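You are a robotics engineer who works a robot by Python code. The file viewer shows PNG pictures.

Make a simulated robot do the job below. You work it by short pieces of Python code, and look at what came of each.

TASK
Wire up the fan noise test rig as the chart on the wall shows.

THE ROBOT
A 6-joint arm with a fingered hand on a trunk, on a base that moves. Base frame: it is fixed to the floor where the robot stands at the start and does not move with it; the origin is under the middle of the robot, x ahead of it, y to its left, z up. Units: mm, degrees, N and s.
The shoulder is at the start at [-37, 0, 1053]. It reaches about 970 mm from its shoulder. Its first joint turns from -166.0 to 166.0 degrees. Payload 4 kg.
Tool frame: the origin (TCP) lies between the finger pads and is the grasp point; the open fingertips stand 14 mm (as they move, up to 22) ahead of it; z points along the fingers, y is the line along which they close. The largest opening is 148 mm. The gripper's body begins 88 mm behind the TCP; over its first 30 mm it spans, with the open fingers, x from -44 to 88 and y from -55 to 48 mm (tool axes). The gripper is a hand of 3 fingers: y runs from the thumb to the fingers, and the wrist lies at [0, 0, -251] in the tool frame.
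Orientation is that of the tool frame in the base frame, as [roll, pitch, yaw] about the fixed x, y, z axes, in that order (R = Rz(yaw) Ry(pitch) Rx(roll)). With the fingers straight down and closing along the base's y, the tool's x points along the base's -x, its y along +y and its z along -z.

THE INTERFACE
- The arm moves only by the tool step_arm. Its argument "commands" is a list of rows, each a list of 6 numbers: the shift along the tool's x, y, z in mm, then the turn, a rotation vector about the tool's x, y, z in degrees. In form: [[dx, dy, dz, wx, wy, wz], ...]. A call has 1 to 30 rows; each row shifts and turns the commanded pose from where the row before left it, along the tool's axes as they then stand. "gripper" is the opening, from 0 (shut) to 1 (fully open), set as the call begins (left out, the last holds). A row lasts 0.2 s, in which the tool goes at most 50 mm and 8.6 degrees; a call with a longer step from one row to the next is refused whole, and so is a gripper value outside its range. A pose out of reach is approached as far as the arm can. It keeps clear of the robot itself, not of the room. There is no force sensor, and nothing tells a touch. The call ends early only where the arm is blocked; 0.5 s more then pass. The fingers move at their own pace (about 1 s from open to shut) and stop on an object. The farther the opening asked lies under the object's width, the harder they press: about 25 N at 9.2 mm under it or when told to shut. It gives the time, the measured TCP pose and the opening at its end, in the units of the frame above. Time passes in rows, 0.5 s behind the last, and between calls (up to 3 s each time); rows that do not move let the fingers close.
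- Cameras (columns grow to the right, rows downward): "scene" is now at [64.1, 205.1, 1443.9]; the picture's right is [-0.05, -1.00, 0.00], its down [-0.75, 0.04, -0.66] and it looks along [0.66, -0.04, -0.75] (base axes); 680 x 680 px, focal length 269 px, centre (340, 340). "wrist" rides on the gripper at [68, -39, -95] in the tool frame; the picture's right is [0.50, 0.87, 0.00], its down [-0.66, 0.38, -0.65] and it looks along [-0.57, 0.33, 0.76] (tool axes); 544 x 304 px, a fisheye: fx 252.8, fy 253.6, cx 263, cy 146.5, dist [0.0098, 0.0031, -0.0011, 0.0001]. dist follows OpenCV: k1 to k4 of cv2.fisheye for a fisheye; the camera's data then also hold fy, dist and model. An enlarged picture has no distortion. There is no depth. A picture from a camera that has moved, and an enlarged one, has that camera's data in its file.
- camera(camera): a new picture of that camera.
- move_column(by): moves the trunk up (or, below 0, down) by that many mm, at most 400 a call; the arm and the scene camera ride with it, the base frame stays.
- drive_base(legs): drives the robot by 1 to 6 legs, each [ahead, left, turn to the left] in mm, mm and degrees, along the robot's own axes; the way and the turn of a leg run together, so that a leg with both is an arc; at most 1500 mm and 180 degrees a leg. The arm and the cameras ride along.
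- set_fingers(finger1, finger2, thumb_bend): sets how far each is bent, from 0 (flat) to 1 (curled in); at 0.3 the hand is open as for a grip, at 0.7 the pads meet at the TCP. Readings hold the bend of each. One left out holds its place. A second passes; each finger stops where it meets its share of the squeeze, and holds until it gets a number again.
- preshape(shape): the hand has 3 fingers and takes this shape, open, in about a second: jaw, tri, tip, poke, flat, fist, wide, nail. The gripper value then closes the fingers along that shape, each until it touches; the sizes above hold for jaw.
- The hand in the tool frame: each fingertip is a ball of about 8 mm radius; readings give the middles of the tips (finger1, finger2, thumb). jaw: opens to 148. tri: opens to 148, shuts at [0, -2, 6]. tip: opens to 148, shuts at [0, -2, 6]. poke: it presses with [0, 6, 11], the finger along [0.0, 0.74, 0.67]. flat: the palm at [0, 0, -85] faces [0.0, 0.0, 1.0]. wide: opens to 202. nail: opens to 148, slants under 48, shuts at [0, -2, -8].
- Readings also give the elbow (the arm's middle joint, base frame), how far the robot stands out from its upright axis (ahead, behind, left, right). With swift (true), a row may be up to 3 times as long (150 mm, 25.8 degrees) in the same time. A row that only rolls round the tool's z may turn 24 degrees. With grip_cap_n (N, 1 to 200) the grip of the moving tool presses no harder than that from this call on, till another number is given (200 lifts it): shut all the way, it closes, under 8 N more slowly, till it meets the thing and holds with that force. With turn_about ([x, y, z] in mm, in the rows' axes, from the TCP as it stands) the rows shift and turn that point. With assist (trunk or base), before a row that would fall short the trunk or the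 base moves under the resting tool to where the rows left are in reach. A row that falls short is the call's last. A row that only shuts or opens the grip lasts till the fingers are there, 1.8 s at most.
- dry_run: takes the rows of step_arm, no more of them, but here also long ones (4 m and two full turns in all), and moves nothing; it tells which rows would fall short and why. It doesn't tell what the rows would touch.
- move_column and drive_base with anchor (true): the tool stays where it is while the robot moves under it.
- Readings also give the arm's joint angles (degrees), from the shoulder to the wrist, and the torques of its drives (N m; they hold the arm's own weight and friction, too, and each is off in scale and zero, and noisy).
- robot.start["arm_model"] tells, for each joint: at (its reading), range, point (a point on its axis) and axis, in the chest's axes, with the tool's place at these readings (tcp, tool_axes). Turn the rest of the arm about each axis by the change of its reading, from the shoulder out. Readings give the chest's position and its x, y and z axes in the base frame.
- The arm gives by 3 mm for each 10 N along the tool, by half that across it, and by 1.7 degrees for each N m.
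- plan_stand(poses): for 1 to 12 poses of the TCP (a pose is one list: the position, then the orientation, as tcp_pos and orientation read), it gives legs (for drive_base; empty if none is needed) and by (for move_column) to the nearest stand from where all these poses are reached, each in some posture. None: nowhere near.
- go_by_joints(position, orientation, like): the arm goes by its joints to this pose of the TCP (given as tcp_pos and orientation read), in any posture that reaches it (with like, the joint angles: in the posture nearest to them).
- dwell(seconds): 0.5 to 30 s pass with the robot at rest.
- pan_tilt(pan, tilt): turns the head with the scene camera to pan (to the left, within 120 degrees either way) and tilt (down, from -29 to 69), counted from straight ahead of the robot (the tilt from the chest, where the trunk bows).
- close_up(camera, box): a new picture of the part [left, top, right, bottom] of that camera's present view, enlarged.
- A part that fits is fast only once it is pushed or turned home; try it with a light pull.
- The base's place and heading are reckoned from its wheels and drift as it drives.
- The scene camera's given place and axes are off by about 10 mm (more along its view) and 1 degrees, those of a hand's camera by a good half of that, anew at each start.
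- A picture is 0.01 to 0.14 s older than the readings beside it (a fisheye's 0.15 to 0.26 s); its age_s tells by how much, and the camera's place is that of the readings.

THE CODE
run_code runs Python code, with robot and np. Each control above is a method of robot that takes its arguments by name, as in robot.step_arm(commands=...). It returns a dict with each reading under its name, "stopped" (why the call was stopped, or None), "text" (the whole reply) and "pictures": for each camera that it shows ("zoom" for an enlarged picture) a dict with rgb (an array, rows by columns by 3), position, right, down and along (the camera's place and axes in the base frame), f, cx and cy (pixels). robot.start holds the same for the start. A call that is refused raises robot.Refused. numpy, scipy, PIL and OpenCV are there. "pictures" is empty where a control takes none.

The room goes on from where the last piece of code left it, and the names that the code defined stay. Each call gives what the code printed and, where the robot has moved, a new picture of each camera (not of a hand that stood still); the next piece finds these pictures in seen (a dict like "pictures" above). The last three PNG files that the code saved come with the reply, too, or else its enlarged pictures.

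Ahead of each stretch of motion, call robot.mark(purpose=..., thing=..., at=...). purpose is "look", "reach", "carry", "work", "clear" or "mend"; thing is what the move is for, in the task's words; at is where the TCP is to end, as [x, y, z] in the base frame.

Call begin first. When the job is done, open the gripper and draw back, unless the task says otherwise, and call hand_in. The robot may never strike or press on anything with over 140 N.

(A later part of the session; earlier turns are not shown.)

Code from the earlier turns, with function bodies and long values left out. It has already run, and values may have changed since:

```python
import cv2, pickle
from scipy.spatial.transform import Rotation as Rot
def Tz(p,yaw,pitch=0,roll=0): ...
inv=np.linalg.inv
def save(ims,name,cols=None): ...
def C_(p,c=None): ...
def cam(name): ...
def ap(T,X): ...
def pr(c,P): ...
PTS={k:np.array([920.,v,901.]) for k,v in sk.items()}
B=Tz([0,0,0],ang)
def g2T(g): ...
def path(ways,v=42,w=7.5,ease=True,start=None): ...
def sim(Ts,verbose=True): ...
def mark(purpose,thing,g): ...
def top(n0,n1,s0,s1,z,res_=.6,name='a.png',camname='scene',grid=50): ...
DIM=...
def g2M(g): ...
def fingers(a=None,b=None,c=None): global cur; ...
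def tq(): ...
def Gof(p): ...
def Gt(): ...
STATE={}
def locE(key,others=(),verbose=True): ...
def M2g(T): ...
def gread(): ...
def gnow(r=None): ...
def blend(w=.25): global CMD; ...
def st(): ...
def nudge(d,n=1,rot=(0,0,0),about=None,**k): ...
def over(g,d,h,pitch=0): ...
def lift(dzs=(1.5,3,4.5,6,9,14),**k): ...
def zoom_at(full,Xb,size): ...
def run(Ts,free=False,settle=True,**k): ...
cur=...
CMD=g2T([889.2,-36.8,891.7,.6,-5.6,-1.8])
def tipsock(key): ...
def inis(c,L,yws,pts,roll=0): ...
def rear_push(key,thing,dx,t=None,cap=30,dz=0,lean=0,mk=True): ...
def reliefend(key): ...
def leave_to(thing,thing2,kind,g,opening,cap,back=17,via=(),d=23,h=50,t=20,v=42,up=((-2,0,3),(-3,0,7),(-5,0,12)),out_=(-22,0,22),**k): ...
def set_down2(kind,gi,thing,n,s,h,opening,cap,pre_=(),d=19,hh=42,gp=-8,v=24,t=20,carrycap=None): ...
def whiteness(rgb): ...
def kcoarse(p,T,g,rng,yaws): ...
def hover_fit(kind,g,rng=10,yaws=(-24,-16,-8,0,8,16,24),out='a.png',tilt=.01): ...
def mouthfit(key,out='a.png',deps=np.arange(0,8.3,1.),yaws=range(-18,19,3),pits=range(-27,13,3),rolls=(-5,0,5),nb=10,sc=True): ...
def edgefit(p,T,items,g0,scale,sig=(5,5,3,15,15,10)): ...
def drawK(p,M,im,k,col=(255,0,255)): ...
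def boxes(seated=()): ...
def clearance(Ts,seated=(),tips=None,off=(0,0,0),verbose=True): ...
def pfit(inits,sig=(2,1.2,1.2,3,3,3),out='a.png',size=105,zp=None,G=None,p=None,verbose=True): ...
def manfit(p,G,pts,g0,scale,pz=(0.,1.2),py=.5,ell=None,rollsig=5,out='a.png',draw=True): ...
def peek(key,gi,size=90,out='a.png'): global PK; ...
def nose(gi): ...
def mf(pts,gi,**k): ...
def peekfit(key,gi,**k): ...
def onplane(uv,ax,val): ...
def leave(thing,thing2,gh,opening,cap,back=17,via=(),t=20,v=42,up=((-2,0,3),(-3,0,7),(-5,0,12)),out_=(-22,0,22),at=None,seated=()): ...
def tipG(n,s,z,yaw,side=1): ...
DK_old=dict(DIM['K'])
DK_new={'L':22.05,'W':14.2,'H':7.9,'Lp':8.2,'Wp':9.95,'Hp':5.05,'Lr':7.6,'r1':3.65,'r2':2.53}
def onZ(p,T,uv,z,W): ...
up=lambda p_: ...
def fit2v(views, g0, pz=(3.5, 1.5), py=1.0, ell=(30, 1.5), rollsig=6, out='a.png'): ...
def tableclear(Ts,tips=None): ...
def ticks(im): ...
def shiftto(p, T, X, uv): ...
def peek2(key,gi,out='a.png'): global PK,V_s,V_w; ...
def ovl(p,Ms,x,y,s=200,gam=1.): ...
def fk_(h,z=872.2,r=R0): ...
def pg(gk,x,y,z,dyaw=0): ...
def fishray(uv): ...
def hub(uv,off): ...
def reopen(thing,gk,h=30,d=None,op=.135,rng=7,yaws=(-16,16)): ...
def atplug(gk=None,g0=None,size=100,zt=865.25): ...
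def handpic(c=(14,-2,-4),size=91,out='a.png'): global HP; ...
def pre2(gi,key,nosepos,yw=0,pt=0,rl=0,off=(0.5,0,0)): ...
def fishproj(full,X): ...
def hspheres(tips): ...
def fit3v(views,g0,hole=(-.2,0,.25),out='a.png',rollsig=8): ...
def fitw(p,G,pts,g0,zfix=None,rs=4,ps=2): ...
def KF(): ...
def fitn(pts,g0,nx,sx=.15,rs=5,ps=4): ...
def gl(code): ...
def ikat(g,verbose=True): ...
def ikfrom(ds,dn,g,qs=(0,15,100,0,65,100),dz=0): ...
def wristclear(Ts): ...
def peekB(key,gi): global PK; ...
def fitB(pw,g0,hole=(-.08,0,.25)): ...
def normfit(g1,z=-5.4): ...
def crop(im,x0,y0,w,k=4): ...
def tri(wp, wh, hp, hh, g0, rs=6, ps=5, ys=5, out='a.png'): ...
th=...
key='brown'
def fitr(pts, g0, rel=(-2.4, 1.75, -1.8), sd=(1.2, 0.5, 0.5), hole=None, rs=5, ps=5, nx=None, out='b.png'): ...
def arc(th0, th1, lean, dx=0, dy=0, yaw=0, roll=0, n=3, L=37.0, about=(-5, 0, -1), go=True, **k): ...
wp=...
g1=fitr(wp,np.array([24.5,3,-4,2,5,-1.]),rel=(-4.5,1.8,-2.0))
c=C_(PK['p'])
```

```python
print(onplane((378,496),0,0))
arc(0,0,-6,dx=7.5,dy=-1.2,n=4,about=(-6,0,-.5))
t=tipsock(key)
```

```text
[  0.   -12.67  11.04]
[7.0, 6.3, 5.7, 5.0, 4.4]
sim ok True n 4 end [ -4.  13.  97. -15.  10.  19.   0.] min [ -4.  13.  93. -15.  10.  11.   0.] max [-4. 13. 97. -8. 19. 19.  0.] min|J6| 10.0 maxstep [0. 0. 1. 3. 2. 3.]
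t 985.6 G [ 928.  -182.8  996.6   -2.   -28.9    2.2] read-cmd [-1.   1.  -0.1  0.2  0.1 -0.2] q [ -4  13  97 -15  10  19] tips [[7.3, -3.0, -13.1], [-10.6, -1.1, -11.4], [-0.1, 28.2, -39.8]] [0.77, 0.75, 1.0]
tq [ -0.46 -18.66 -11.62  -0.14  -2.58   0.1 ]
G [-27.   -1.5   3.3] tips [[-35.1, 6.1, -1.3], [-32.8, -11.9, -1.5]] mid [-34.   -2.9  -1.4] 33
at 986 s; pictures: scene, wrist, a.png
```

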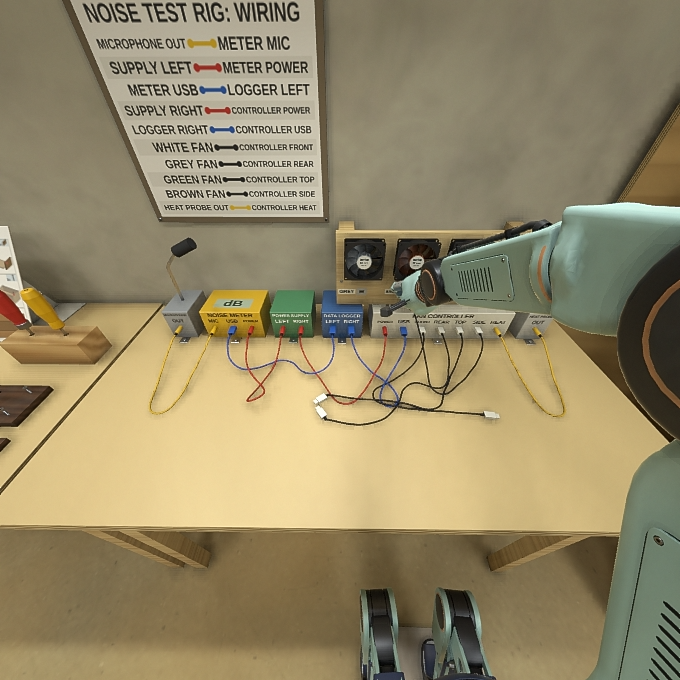

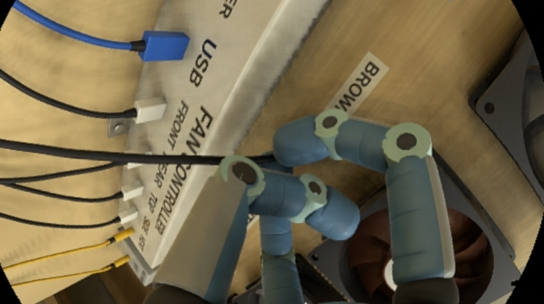

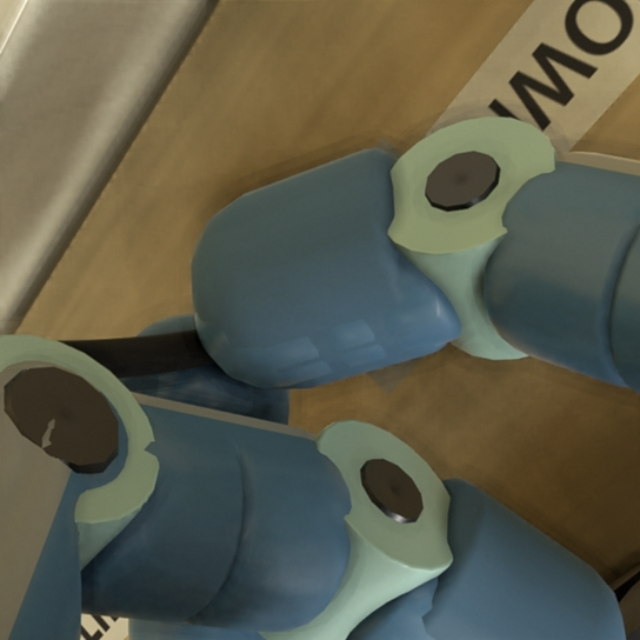

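```python
def axispic(key,out='a.png',size=91,c0=(-32,0,0)):
    global PK
    full,E,fd=locE(key,verbose=False);G=Gof(full);GB=E@inv(B)@G;T=B@inv(E)@Tz(PTS[key],0);p=zoom_at(full,ap(T,c0),size);PK=dict(p=p,G=G,GB=GB,key=key,full=full,E=E)
    im=up(p);c=C_(p);k=800/p['rgb'].shape[0]
    for x in range(-70,1,10):
        u=pr(c,ap(T,[x,0,0]))*k;cv2.circle(im,tuple(int(v) for v in u),3,(255,0,255),-1)
    drawK(p,T,im,k,(0,255,255));STATE.update(GB=GB,key=key)
    t=ap(GB@inv(Gt()),np.array(cur['fingertips']))[:2]-PTS[key];print('G',(GB[:3,3]-PTS[key]).round(1),'tips',t.round(1).tolist(),'mid',t.mean(0).round(1));save(ticks(im),out)
axispic(key)
```

```text
G [-27.   -1.5   3.3] tips [[-35.1, 6.1, -1.3], [-32.8, -11.9, -1.5]] mid [-34.   -2.9  -1.4]
at 986 s; pictures: a.png
```

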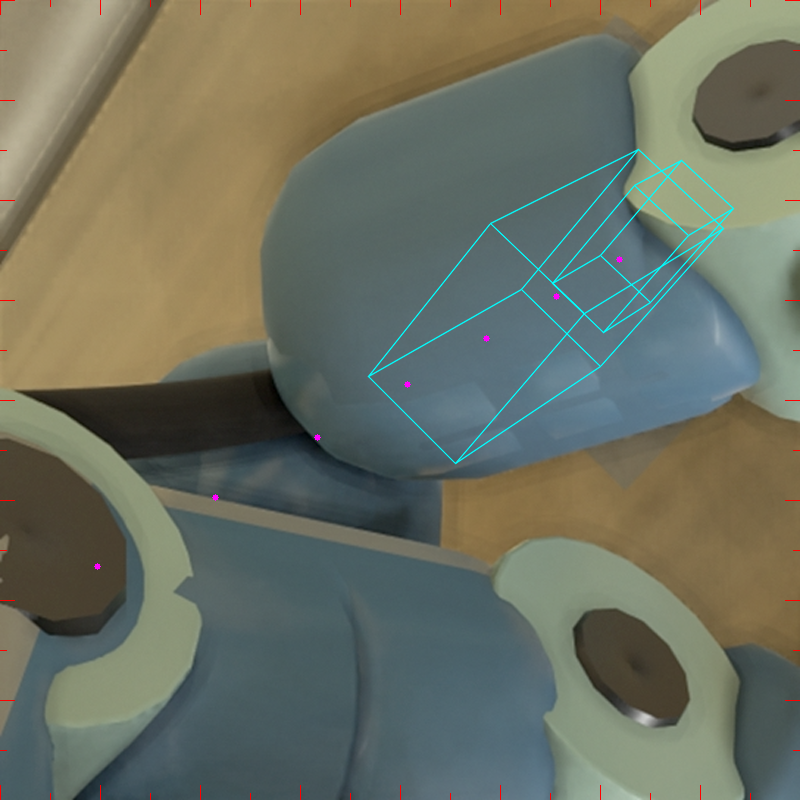

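```python
def seqp(ds,rots=None,about=(-7,0,-.5),go=True,**k):
    T=CMD.copy();Ts=[T]
    for i,d in enumerate(ds):
        P=ap(T@Gt(),about);R=Rot.from_rotvec(B[:3,:3]@np.radians(rots[i] if rots else (0,0,0))).as_matrix();E=np.eye(4);E[:3,:3]=R;E[:3,3]=P-R@P+B[:3,:3]@np.array(d,float);T=E@T;Ts.append(T)
    print([clearance([t],verbose=False).get('fan_'+key,(25,))[0] for t in Ts]);ok,Q=sim(Ts)
    if go and ok:run(Ts,**k);tq()
seqp([[0,.3,1.1],[.5,.3,1.0],[1.5,0,0]],[(0,-.5,0),(0,-.5,0),(0,-.7,0)])
axispic(key)
```

```text
[4.5, 4.0, 3.3, 2.5]
sim ok True n 3 end [ -4.  13.  98. -21.   7.  24.   0.] min [ -4.  13.  97. -21.   7.  19.   0.] max [ -4.  13.  98. -15.  10.  24.   0.] min|J6| 7.0 maxstep [0. 0. 0. 3. 1. 3.]
t 986.5 G [ 929.8 -182.2  998.9   -2.   -30.6    2.3] read-cmd [-3.4 -0.8 -0.6  0.1  0.4 -0.1] q [ -4  13  98 -19   8  22] tips [[7.3, -3.0, -13.1], [-10.6, -1.1, -11.4], [-0.1, 28.2, -39.8]] [0.77, 0.75, 1.0]
tq [ -0.62 -18.34 -12.06  -0.14  -2.62   0.07]
G [-26.3  -1.8   5.2] tips [[-34.3, 5.8, 0.5], [-32.1, -12.1, 0.3]] mid [-33.2  -3.2   0.4]
at 987 s; pictures: scene, wrist, a.png
```

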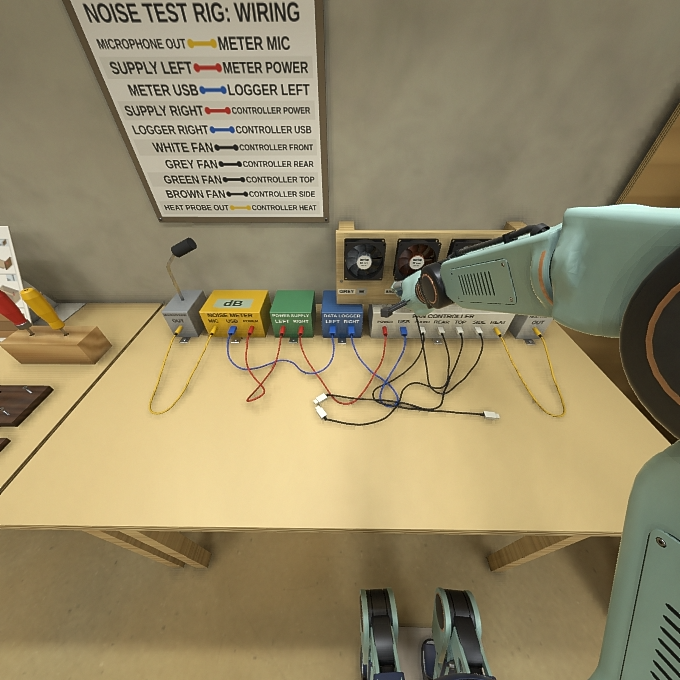

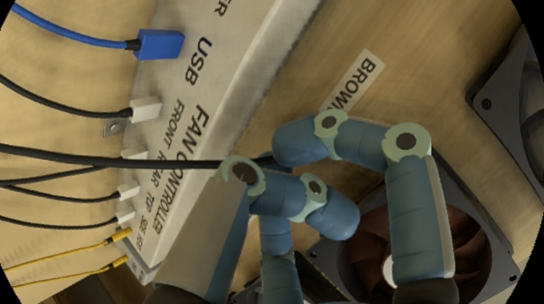

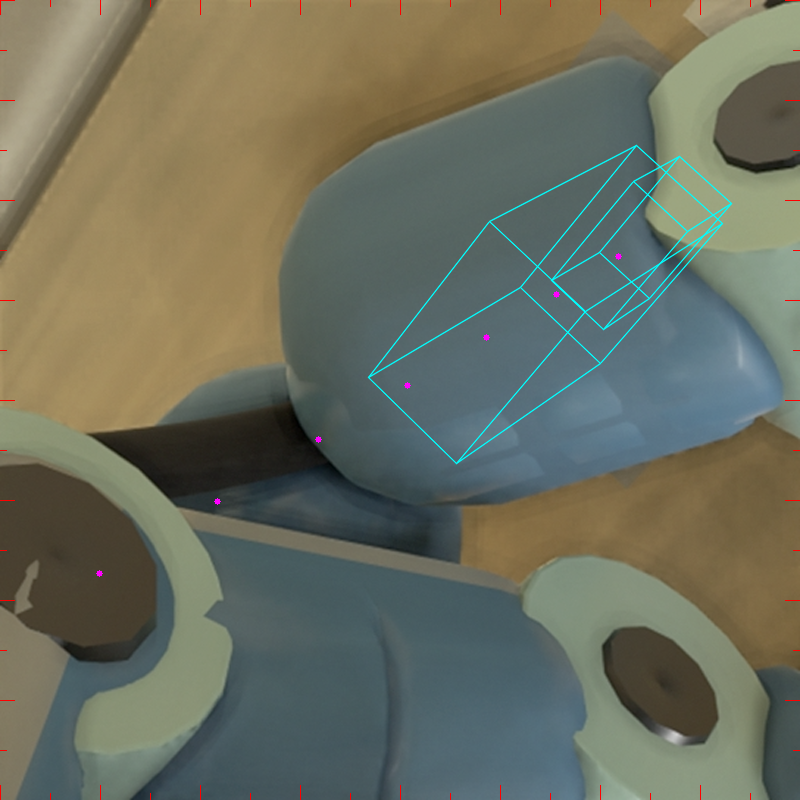

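```python
seqp([[1.0,.2,-.3],[1.0,.2,-.2],[1.0,0,0]],[(2.2,-.6,0),(-1.6,-.6,0),(-1.2,-.6,0)],grip_cap_n=28)
axispic(key)
```

```text
[2.5, 2.3, 2.1, 1.7]
sim ok True n 3 end [ -4.  13.  98. -37.   5.  40.   0.] min [ -4.  13.  98. -37.   5.  11.   0.] max [-3. 13. 98. -6.  7. 40.  0.] min|J6| 5.0 maxstep [ 1.  0.  0. 16.  2. 15.]
t 987.5 G [ 932.7 -181.7  998.6   -1.6  -32.5    1.7] read-cmd [-2.1 -1.3 -0.3  0.2  0.3  0.2] q [ -4  13  99 -32   5  35] tips [[7.3, -3.0, -13.1], [-10.1, -1.9, -11.4], [-0.1, 28.2, -39.8]] [0.77, 0.75, 1.0]
tq [ -0.7  -18.83 -11.46  -0.15  -2.35   0.03]
G [-22.3  -1.4   5.3] tips [[-30.1, 6.2, 0.4], [-28.4, -11.2, -0.4]] mid [-29.3  -2.5  -0. ]
at 987 s; pictures: scene, wrist, a.png
```

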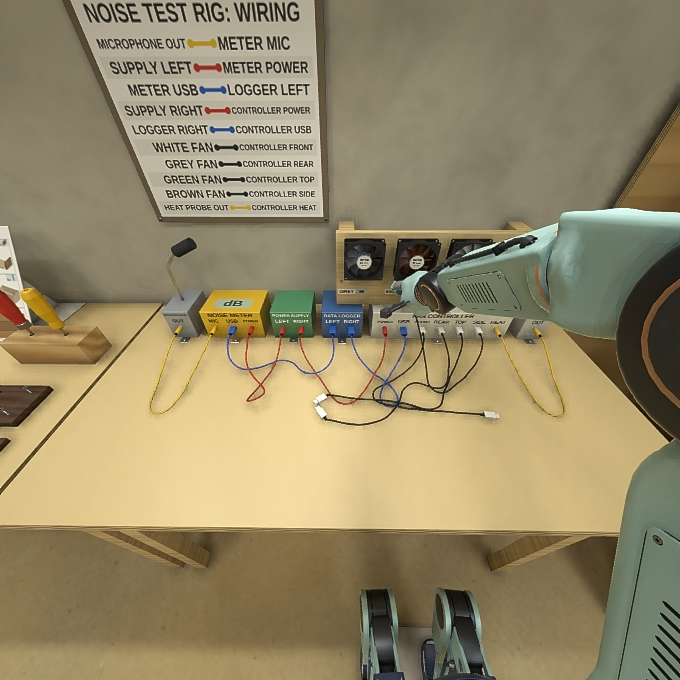

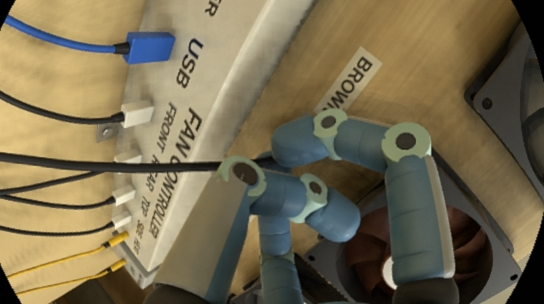

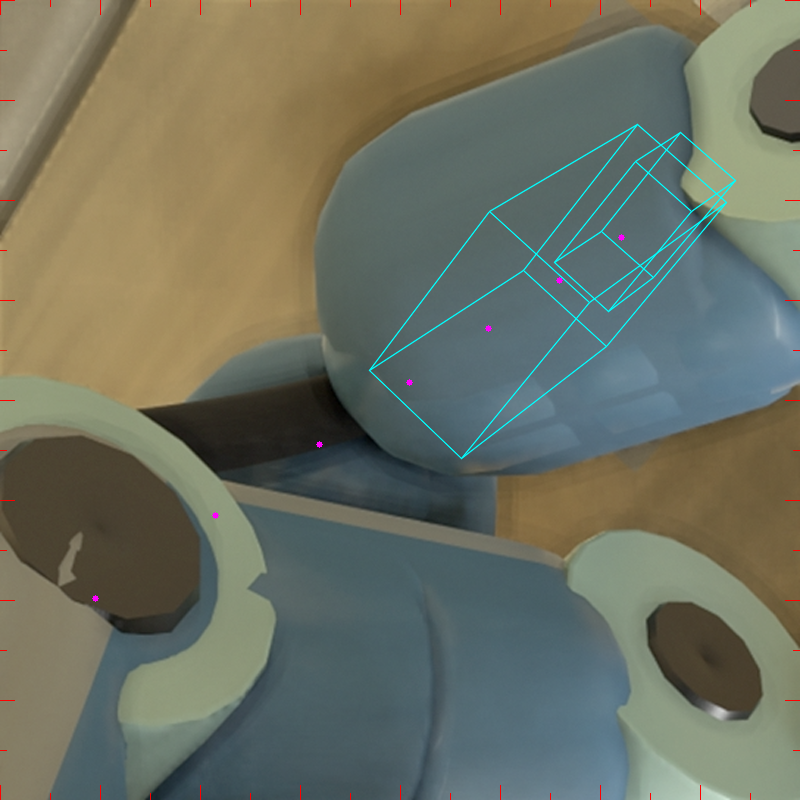

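```python
seqp([[1.4,.1,-.2],[1.3,0,-.2]],[(0.3,-.3,0),(0.3,-.3,0)])
axispic(key)
```

```text
[1.7, 1.1, 0.6]
sim ok True n 2 end [ -4.  13.  98. -39.   4.  42.   0.] min [ -4.  13.  98. -39.   4.  40.   0.] max [ -4.  13.  99. -37.   5.  42.   0.] min|J6| 4.0 maxstep [0. 0. 0. 1. 1. 1.]
t 988.1 G [ 935.4 -181.7  998.2   -2.   -33.     2.4] read-cmd [-3.2 -1.4  1.   0.1  0.3 -0. ] q [ -4  13  99 -34   4  37] tips [[7.0, -4.7, -14.1], [-10.3, -3.1, -11.5], [-0.1, 28.2, -39.8]] [0.78, 0.76, 1.0]
tq [  0.22 -18.56 -13.02  -0.22  -2.63   0.1 ]
G [-21.6  -1.4   5.7] tips [[-31.2, 5.9, -0.1], [-28.4, -11.4, -1.0]] mid [-29.8  -2.8  -0.5]
at 988 s; pictures: scene, wrist, a.png
```

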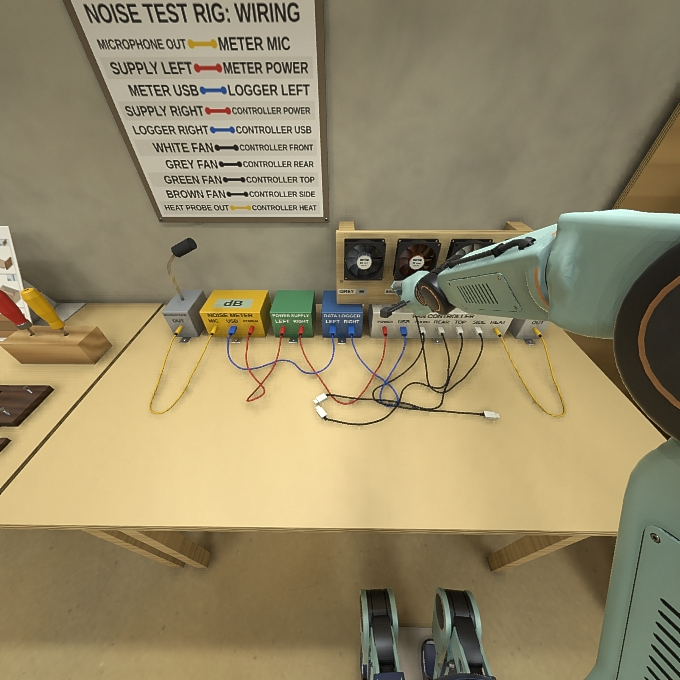

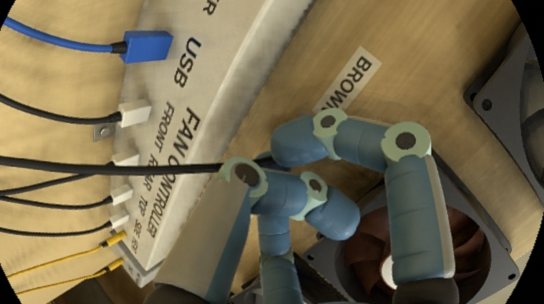

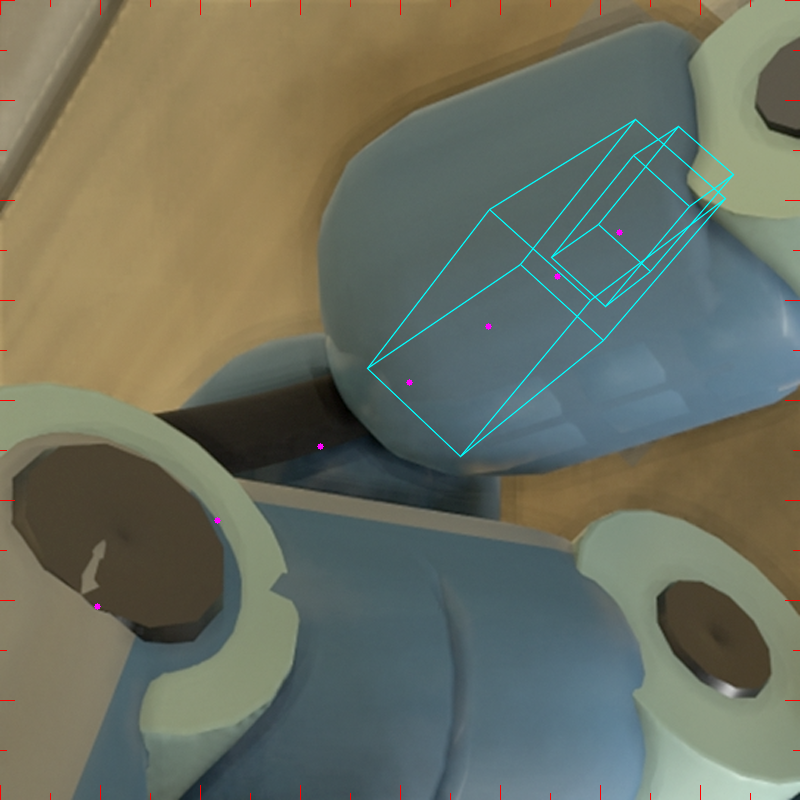

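```python
top(600,930,-420,130,865,.55,'a.png');top(630,770,-80,80,866,.2,'b.png');
```

```text
px->n=930-0.55*y, s=130-0.55*x
px->n=770-0.2*y, s=80-0.2*x
at 988 s; pictures: a.png, b.png
```

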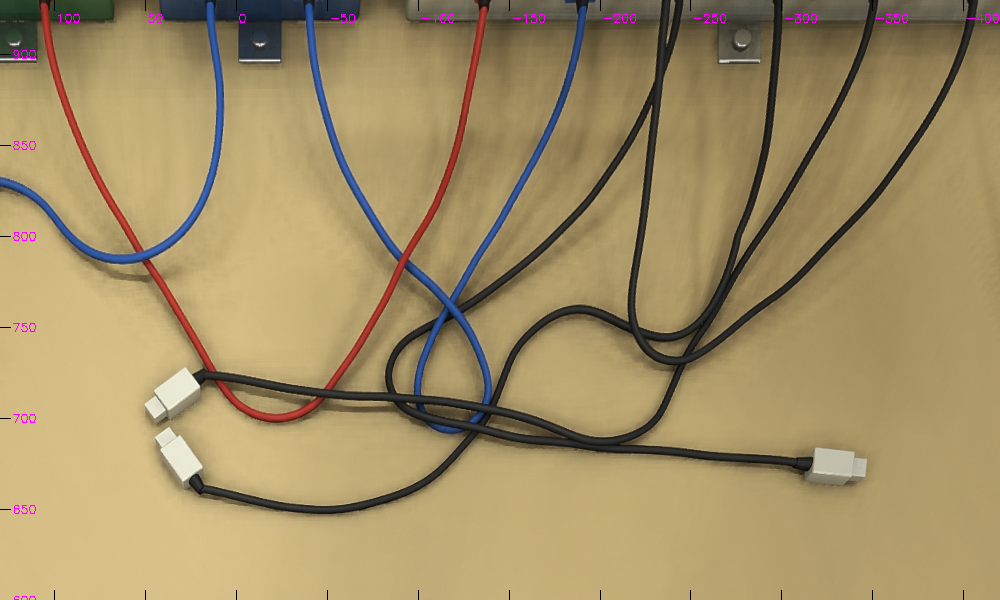

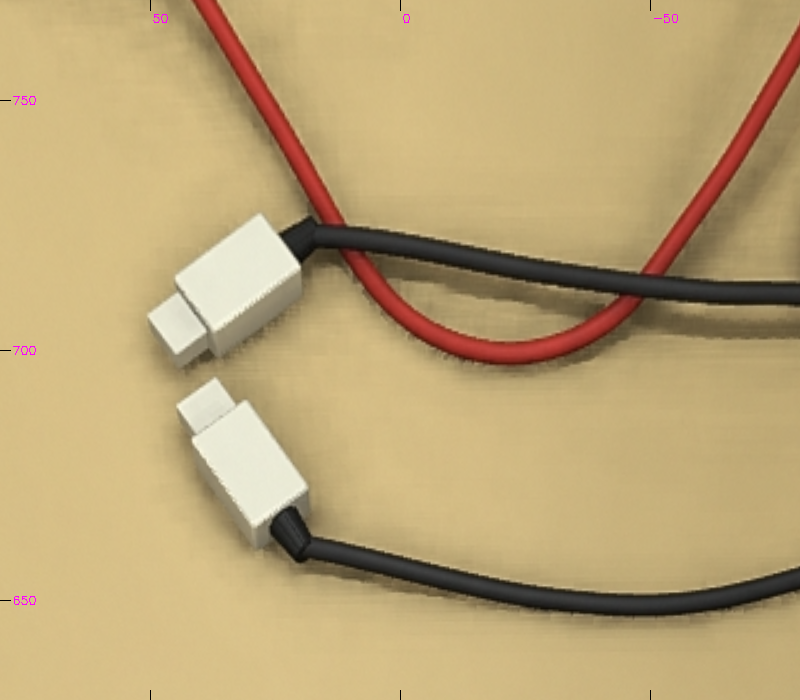

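```python
DIM['K']=DK_new
gk=np.array([707.5,40.5,866.,127,0,0]);gh=np.array([722.5,3,908,92,0,0.])
ikat(gh)
g2=gnow()+[-31,0,22,0,0,0]
via=[[820,-140,1015,22,-8],[755,-50,965,65]]
Ts=path([g2+[-22,0,10,0,-g2[4]*.4,0],*via,gh],start=g2,v=42,w=8);print(len(Ts));ok,Q=sim(Ts);clearance(Ts,('brown',));wristclear(Ts)
th2='white plug of the third black lead (green fan side)'
if ok:
    leave(th,th2,gh,.08,30,back=21,via=via,out_=(-22,0,10),at=[724,47,871,88,0,0])
    gk=hover_fit('K',gk,rng=8,yaws=(-12,12),tilt=4);th=th2;print(gread())
    fs=cam('scene');save(ticks(up(zoom_at(fs,ap(B,PTS['brown']+[-8,2,0]),16))),'b.png')
```

```text
[722.   3. 908.  92.   0.   0.] True [-16.  15.  98.  20.  53. -88.   0.]
16
sim ok True n 15 end [-16.  15.  98.  20.  53. -88.   0.] min [-16.   5.  95. -36.   5. -88.   0.] max [ -4.  15. 103.  20.  53.  39.   0.] min|J6| 5.0 maxstep [ 2.  2.  5. 22. 13. 22.]
{'fan_brown': (23.7, 0, 4), 'brownr': (24.1, 0, 15)}
wrist {}
t 990.2 G [ 904.4 -181.7 1020.6   -2.   -33.     2.4] read-cmd [ 0.9 -2.3  0.9  0.2  0.1 -0. ] q [ -4   8 103 -32   5  36] tips [[5.5, -1.9, -13.8], [-8.4, 0.5, -10.1], [-0.5, 25.7, -41.0]] [0.77, 0.75, 0.99]
sim ok True n 15 end [-16.  14.  99.  20.  53. -88.   0.] min [-16.   4.  95. -36.   5. -88.   0.] max [ -4.  14. 103.  20.  53.  40.   0.] min|J6| 5.0 maxstep [ 2.  2.  5. 22. 13. 22.]
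t 993.6 G [723.    2.8 908.1  92.    0.    0. ] read-cmd [ 1.6 -0.6  0.3  0.  -0.  -0. ] q [-16  14  98  20  53 -88] tips [[11.9, 5.7, -7.5], [-12.2, 6.8, -7.9], [0.3, -13.9, -7.3]] [0.72, 0.72, 0.6]
t 994.8 G [723.    2.8 908.1  92.    0.    0. ] read-cmd [ 1.8 -1.1  0.7 -0.1  0.1 -0.1] q [-16  14  98  20  53 -88] tips [[12.1, 7.2, -7.9], [-12.2, 6.8, -7.9], [-0.3, 27.4, -37.7]] [0.72, 0.72, 1.0]
tips in G [[1.8, 12.1, -1.6], [1.5, -12.2, -1.7], [10.6, -0.3, 33.3]]
K [704.1  41.4 864.8 126.2   0.6  -1.6] score 8.9 table by vision 860.9
[724.81   1.73 908.84  91.95   0.1   -0.1 ]
at 995 s; pictures: scene, wrist, a.png, b.png
```

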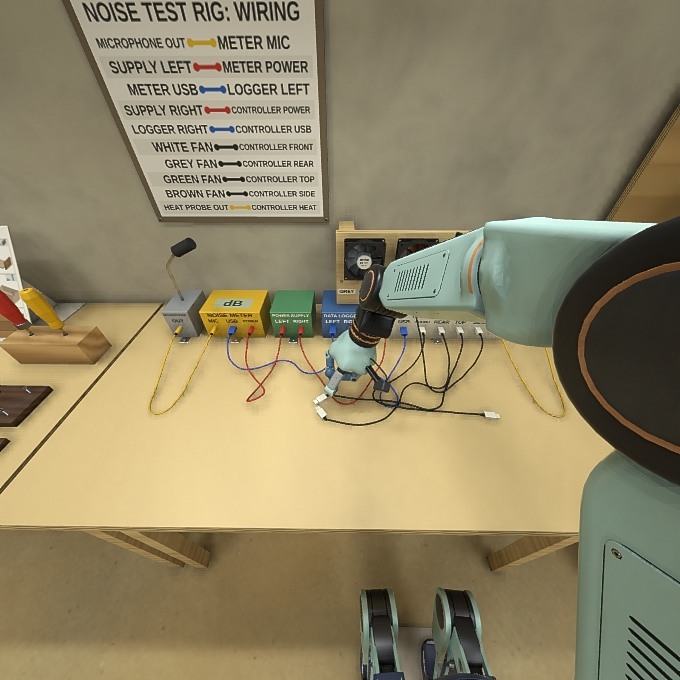

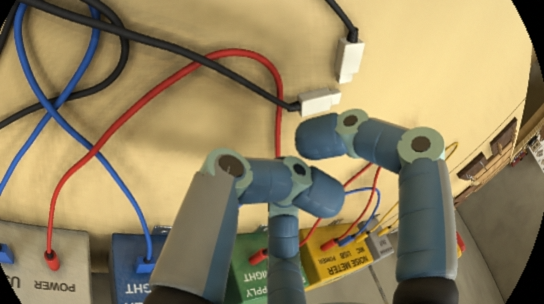

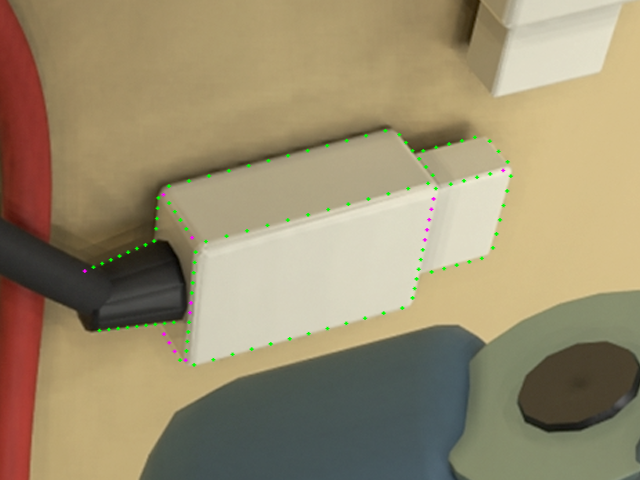

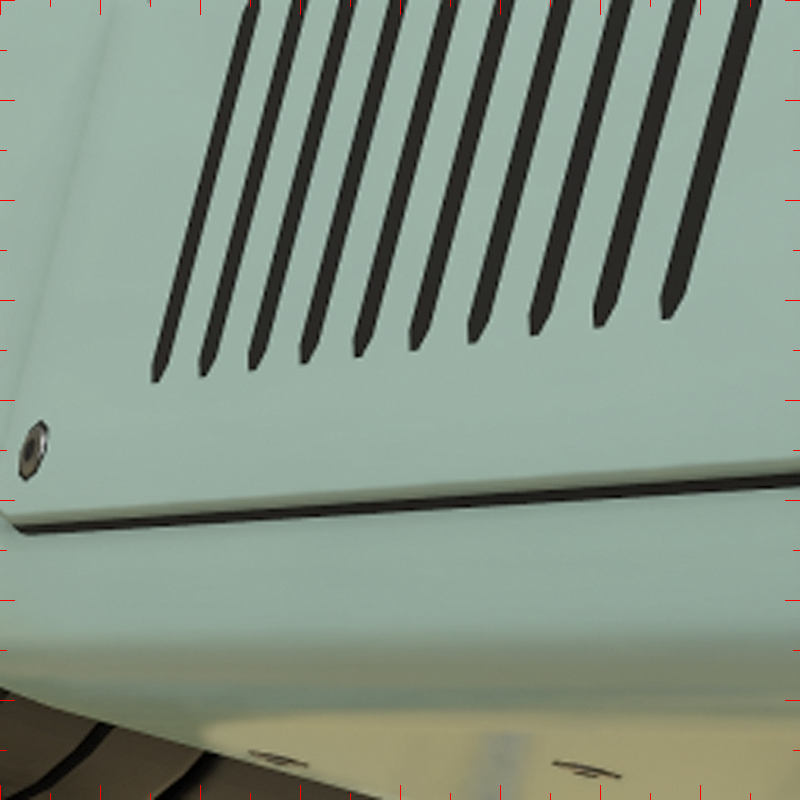

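```python
tq()
W=[[721.5,3,888,93,0,-4],[721.3,7,875.4,94,0,-7],[721.5,12,874.6,94,0,-7],[722,17,874.5,93,0,-7],[722.5,22,874.4,92,0,-7],[723,27,873.8,91,0,-6],[723.5,32,872.6,90,0,-4],[724,37,871.6,89,0,-2],[724.3,42,871,89,0,0],[724.5,46,870.8,89,0,0]]
Ts=[CMD,g2T([722.3,2.5,900,92.5,0,-2])]+[g2T(w) for w in W];sim(Ts)
mark('reach',th,W[-1]);run(Ts);tq();print(gread())
handpic((22,0,-4),100)
```

```text
tq [ -0.66 -16.68  -6.71   0.33   0.02   0.07]
sim ok True n 11 end [-21.  19.  99.  20.  46. -82.   0.] min [-21.  14.  98.  20.  39. -95.   0.] max [-16.  19. 106.  23.  53. -82.   0.] min|J6| 39.0 maxstep [1. 1. 3. 1. 5. 3.]
t 997.6 G [724.5  46.  870.8  89.    0.    0. ] read-cmd [-0.6 -1.4  0.8  0.1  0.1 -0.1] q [-21  19  99  20  46 -82] tips [[12.7, 6.0, -7.4], [-12.2, 6.8, -7.9], [0.3, 27.5, -40.0]] [0.72, 0.72, 1.0]
tq [ -1.24 -18.05  -6.26   0.41  -0.12   0.03]
[723.86  44.6  871.64  89.05   0.1   -0.1 ]
at 998 s; pictures: scene, wrist, a.png
```

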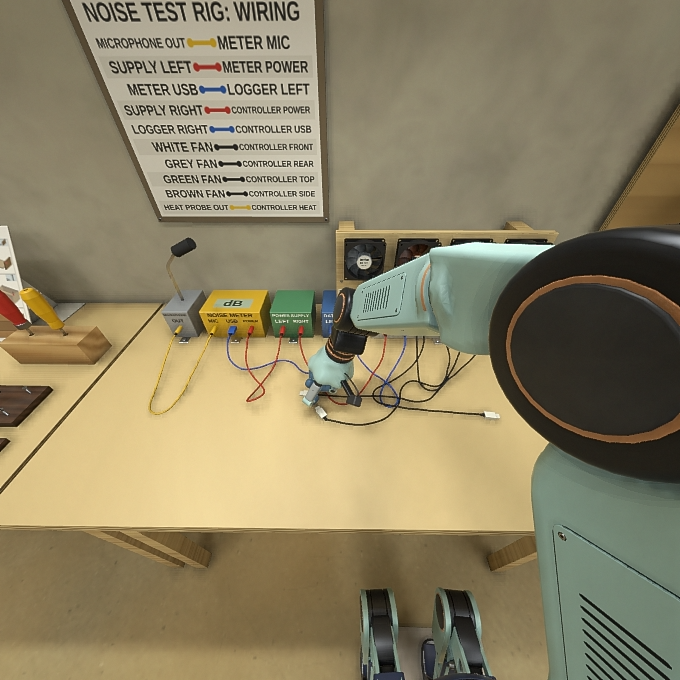

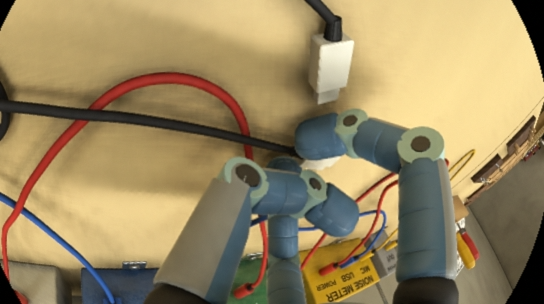

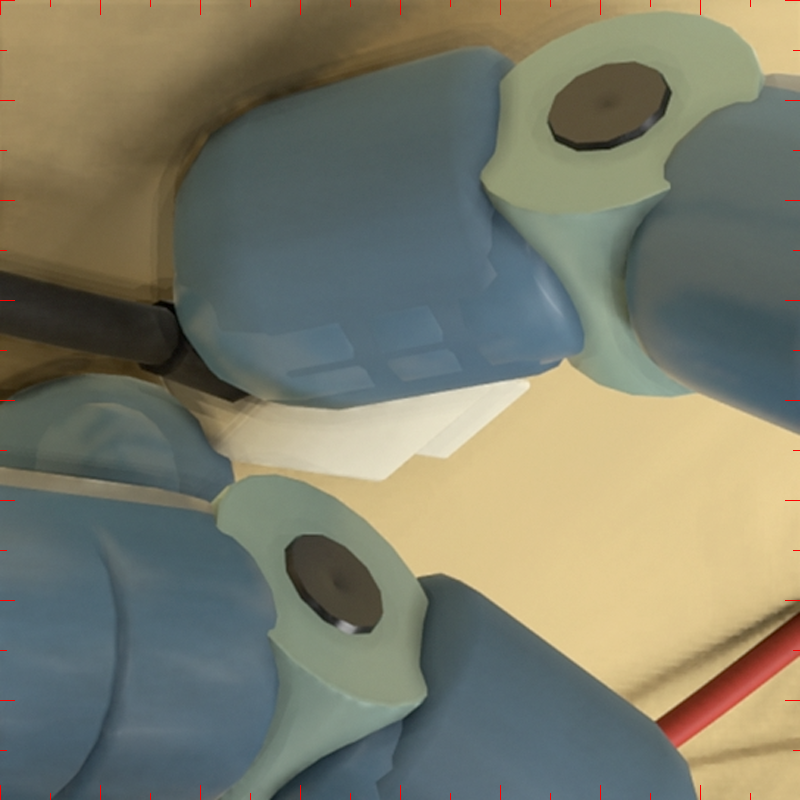

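```python
nudge([0,-.5,0],1,settle=False,grip_cap_n=13);tq()
fingers(.965,None,.965);tq()
handpic((22,0,-4),100)
```

```text
t 998.1 G [724.5  45.5 870.8  89.    0.    0. ] read-cmd [-0.7 -0.9  0.4  0.1  0.1 -0.1] q [-21  19  99  20  46 -82] tips [[11.9, 6.8, -7.7], [-12.2, 6.8, -7.9], [0.2, 27.6, -41.9]] [0.72, 0.72, 1.0]
tq [ -0.92 -16.89  -5.9    0.13   0.04   0.07]
t 999.0 G [724.5  45.5 870.8  89.    0.    0. ] read-cmd [-1.6  0.4  0.8  0.1  0.1 -0.2] q [-21  19  99  20  46 -82] tips [[8.5, 4.9, -7.0], [-8.4, 6.2, -6.6], [-0.1, 27.0, -42.7]] [0.73, 0.73, 1.0]
tips in G [[-0.0, 8.5, -3.2], [1.4, -8.4, -3.1], [8.5, -0.1, 37.9]]
tq [ -0.78 -14.84  -4.97  -0.03  -0.04   0.04]
at 999 s; pictures: scene, wrist, a.png
```

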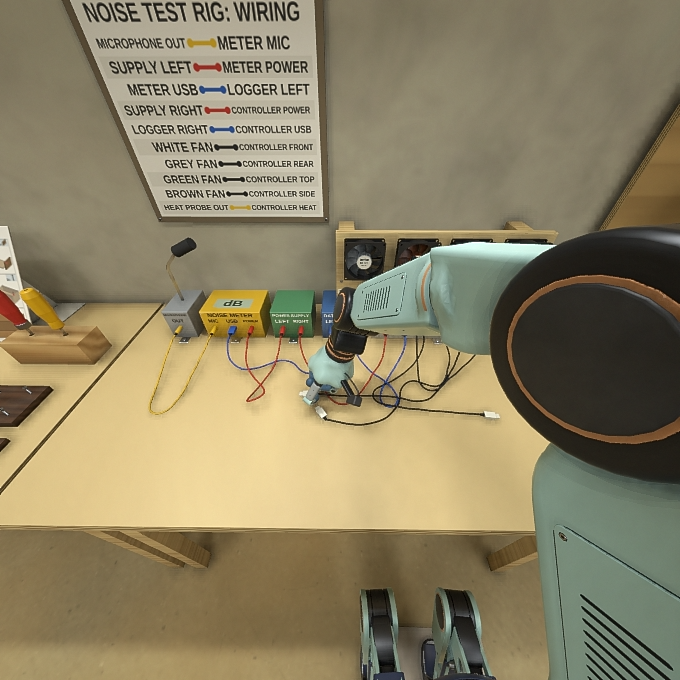

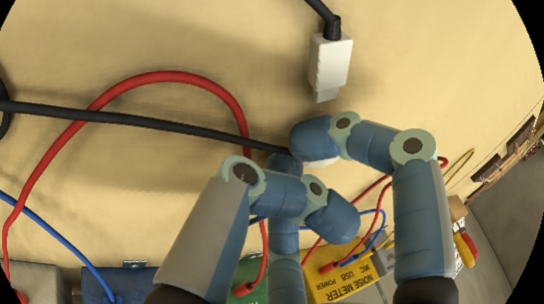

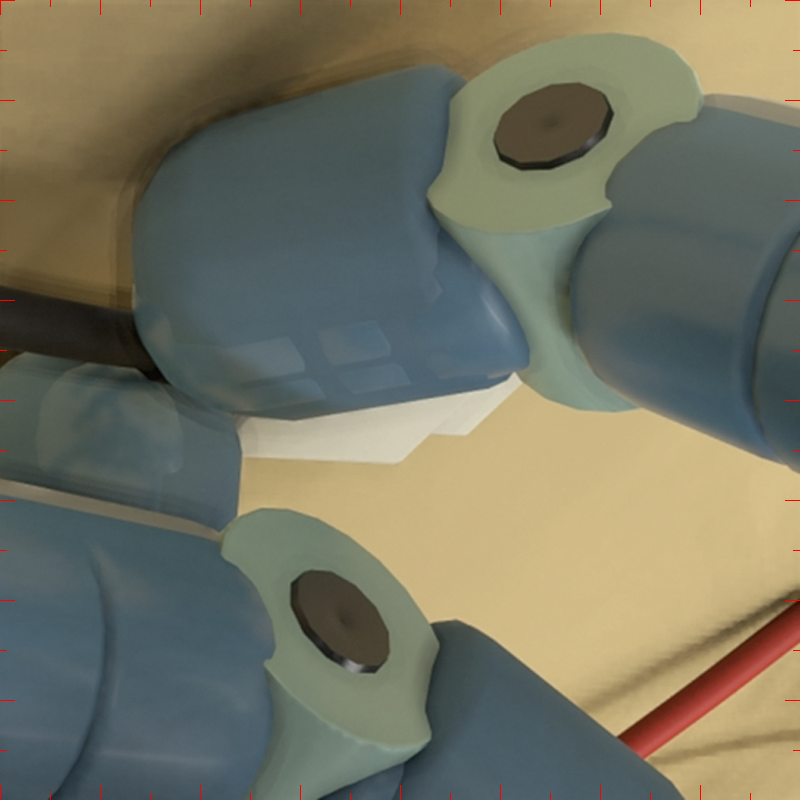

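```python
key='green';DIM['K']=DK_old
gi=np.array([26.2,2.5,0.5,1,-5,-1.]);gp=pre2(gi,key,[-11,0,-1.5],pt=-13)
mark('carry',th,gp)
lift((.8,1.6,2.6,4,7,12))
handpic((22,0,-4),100)
```

```text
t 1001.0 G [724.5  45.5 882.8  89.    0.    0. ] read-cmd [-1.3 -0.1 -0.1  0.2  0.2 -0.2] q [-21  18  98  19  47 -81] tips [[9.3, 4.4, -4.8], [-8.6, 2.3, -5.7], [-0.1, 27.0, -42.7]] [0.73, 0.73, 1.0]
tq [ -1.22 -17.27  -6.62   0.34  -0.08   0.05]
[[0.3, 9.3, -5.4], [-2.0, -8.6, -5.3], [8.5, -0.1, 37.9]]
at 1001 s; pictures: scene, wrist, a.png
```

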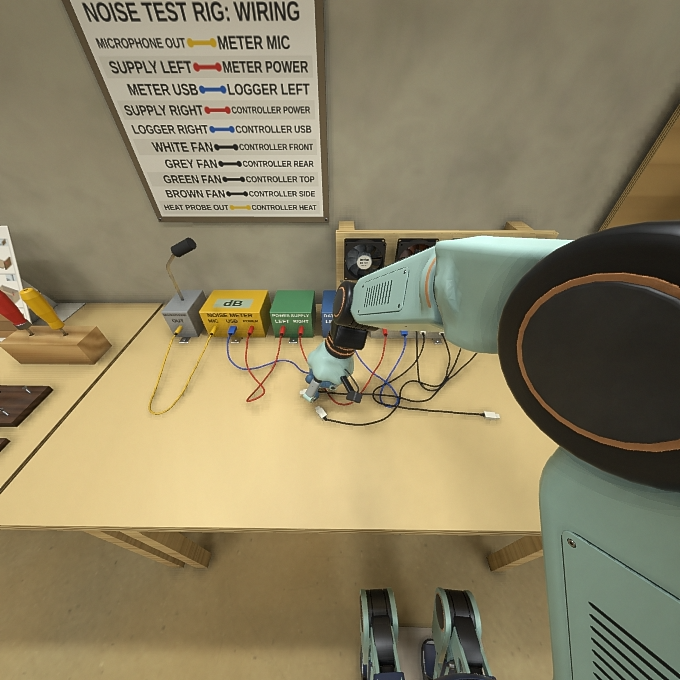

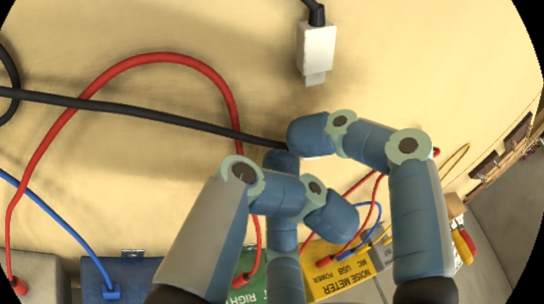

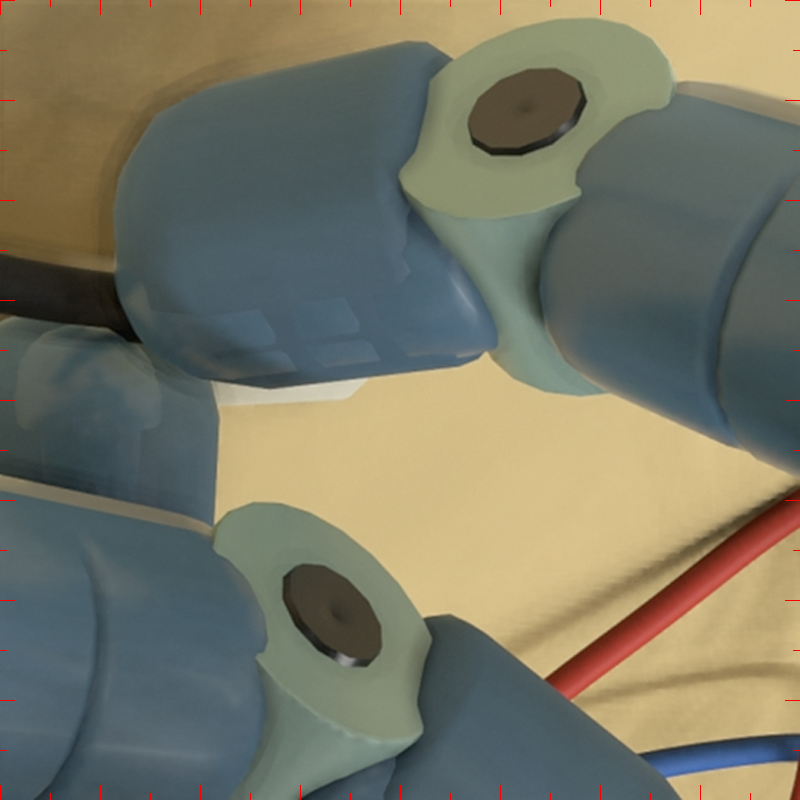

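```python
fs=cam('scene');Gs=B@g2M(gread());q=zoom_at(fs,ap(Gs,[15,0,-5]),16);save(ticks(up(q)),'a.png')
```

```text
at 1001 s; pictures: a.png
```

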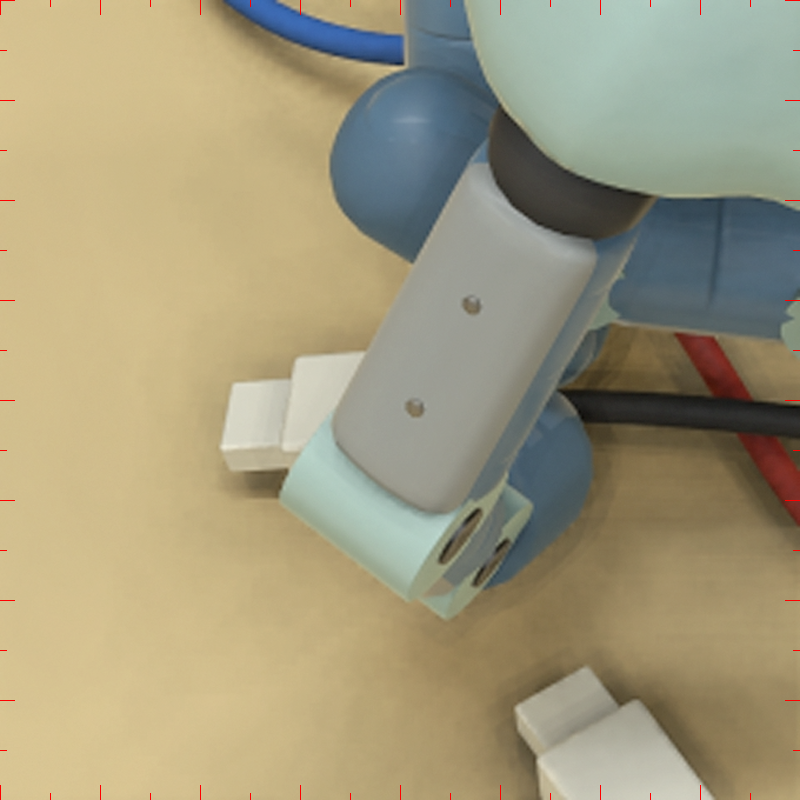

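```python
p,G=HP
views=[(p,G,[('FR',(351,398)),('right',(220,406)),('front',(366,379))],.2,1.5),(q,Gs,[('PR',(232,382)),('PL',(221,443)),('FR',(297,356)),('FL',(281,449)),('right',(362,351)),('PLb',(229,471))],2.0,1.2)]
g1=fit2v(views,np.array([27,2,-10,0,8,0.]),pz=(1.5,1.5),py=1.5,ell=(29.5,1.5))
print(ap(g2M(g1),[-29,0,0]))
```

```text
g [ 28.1   0.4 -13.   -0.5   9.8   2.2] sd [1.  0.7 0.7 0.6 0.6 0.9] nose sd [1.   0.69 0.71] shift [ 0.  -0.   0.1 -2.5] res 2.6 [[-28.8, 8.7, 2.3], [-30.9, -9.2, 2.8]]
[-0.45  0.67 -8.03]
at 1001 s; pictures: a.png
```

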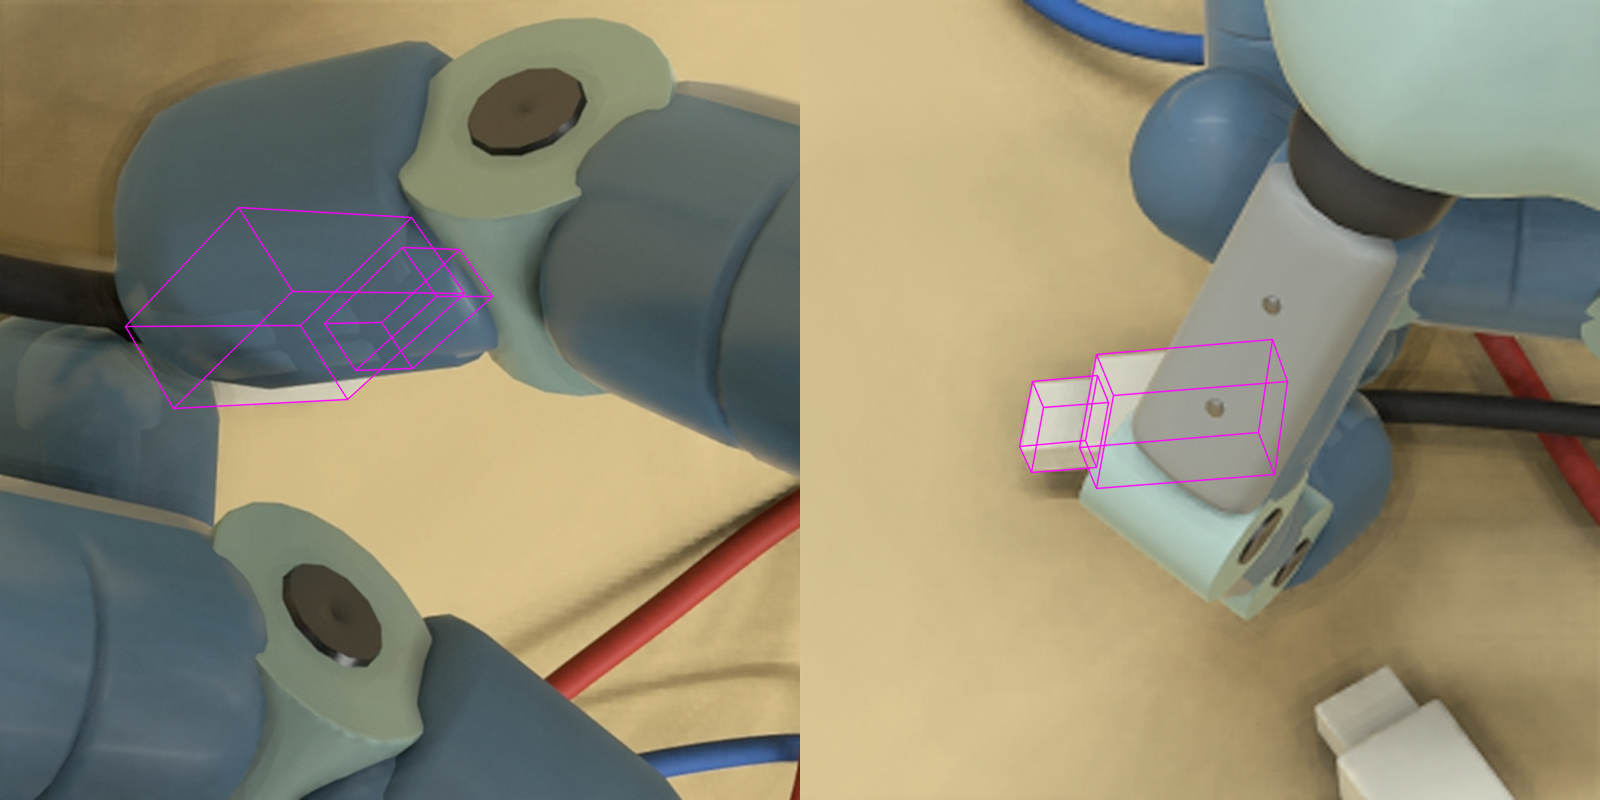

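```python
DIM['K']=DK_new
g0=gnow();gd=g0.copy();gd[2]=874.2;gk=M2g(g2M(gd)@g2M([28.4,.4,-9,-.5,0,0]));gk[2]=865.25;print(gk)
mark('mend',th,over(gk,29.8,6.3))
run([CMD,g2T(g0+[0,0,-5,0,0,0]),g2T(gd)],settle=False);tq()
gh=over(gk,34,29)
run([CMD,g2T(gd+[0,0,1,0,0,0]),g2T(gd+[0,-2,13,0,0,0]),g2T(gh),g2T(gh)],gripper=.08,grip_cap_n=30,free=True,settle=False);fingers(None,1.0,None);blend(.3)
gk=hover_fit('K',gk,rng=7,yaws=(-16,16));print(gread());tq()
```

```text
[724.6   73.9  865.25  88.5    0.     0.  ]
t 1001.7 G [724.5  45.5 874.2  89.    0.    0. ] read-cmd [-0.4  0.3  0.5  0.1  0.1 -0.2] q [-21  18  98  20  46 -82] tips [[9.3, 4.4, -4.8], [-8.6, 2.3, -5.7], [0.5, 26.9, -41.9]] [0.73, 0.73, 1.0]
tq [ -0.63 -17.01  -5.89   0.18   0.13   0.06]
t 1002.8 G [723.9  40.  894.5  88.5   0.   -0. ] read-cmd [ 0.5  0.3  0.7  0.   0.1 -0.1] q [-21  16  98  19  49 -81] tips [[11.9, 6.7, -7.8], [-12.1, 8.3, -7.9], [0.1, -13.5, -7.8]] [0.72, 0.72, 0.6]
t 1004.1 G [723.9  40.  894.5  88.5   0.   -0. ] read-cmd [ 0.5  0.2  0.6  0.1  0.1 -0.1] q [-21  16  98  19  49 -81] tips [[11.9, 6.7, -7.8], [-12.1, 7.4, -8.1], [0.3, 28.2, -39.6]] [0.72, 0.72, 1.0]
tips in G [[1.4, 11.9, -1.8], [2.0, -12.1, -1.3], [10.7, 0.3, 35.4]]
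K [725.4  62.8 866.7  91.3   0.    0. ] score 6.0 table by vision 862.7
[724.34  40.2  895.14  88.65   0.1   -0.1 ]
tq [ -1.17 -17.14  -6.79   0.3   -0.05   0.07]
at 1004 s; pictures: scene, wrist, a.png
```

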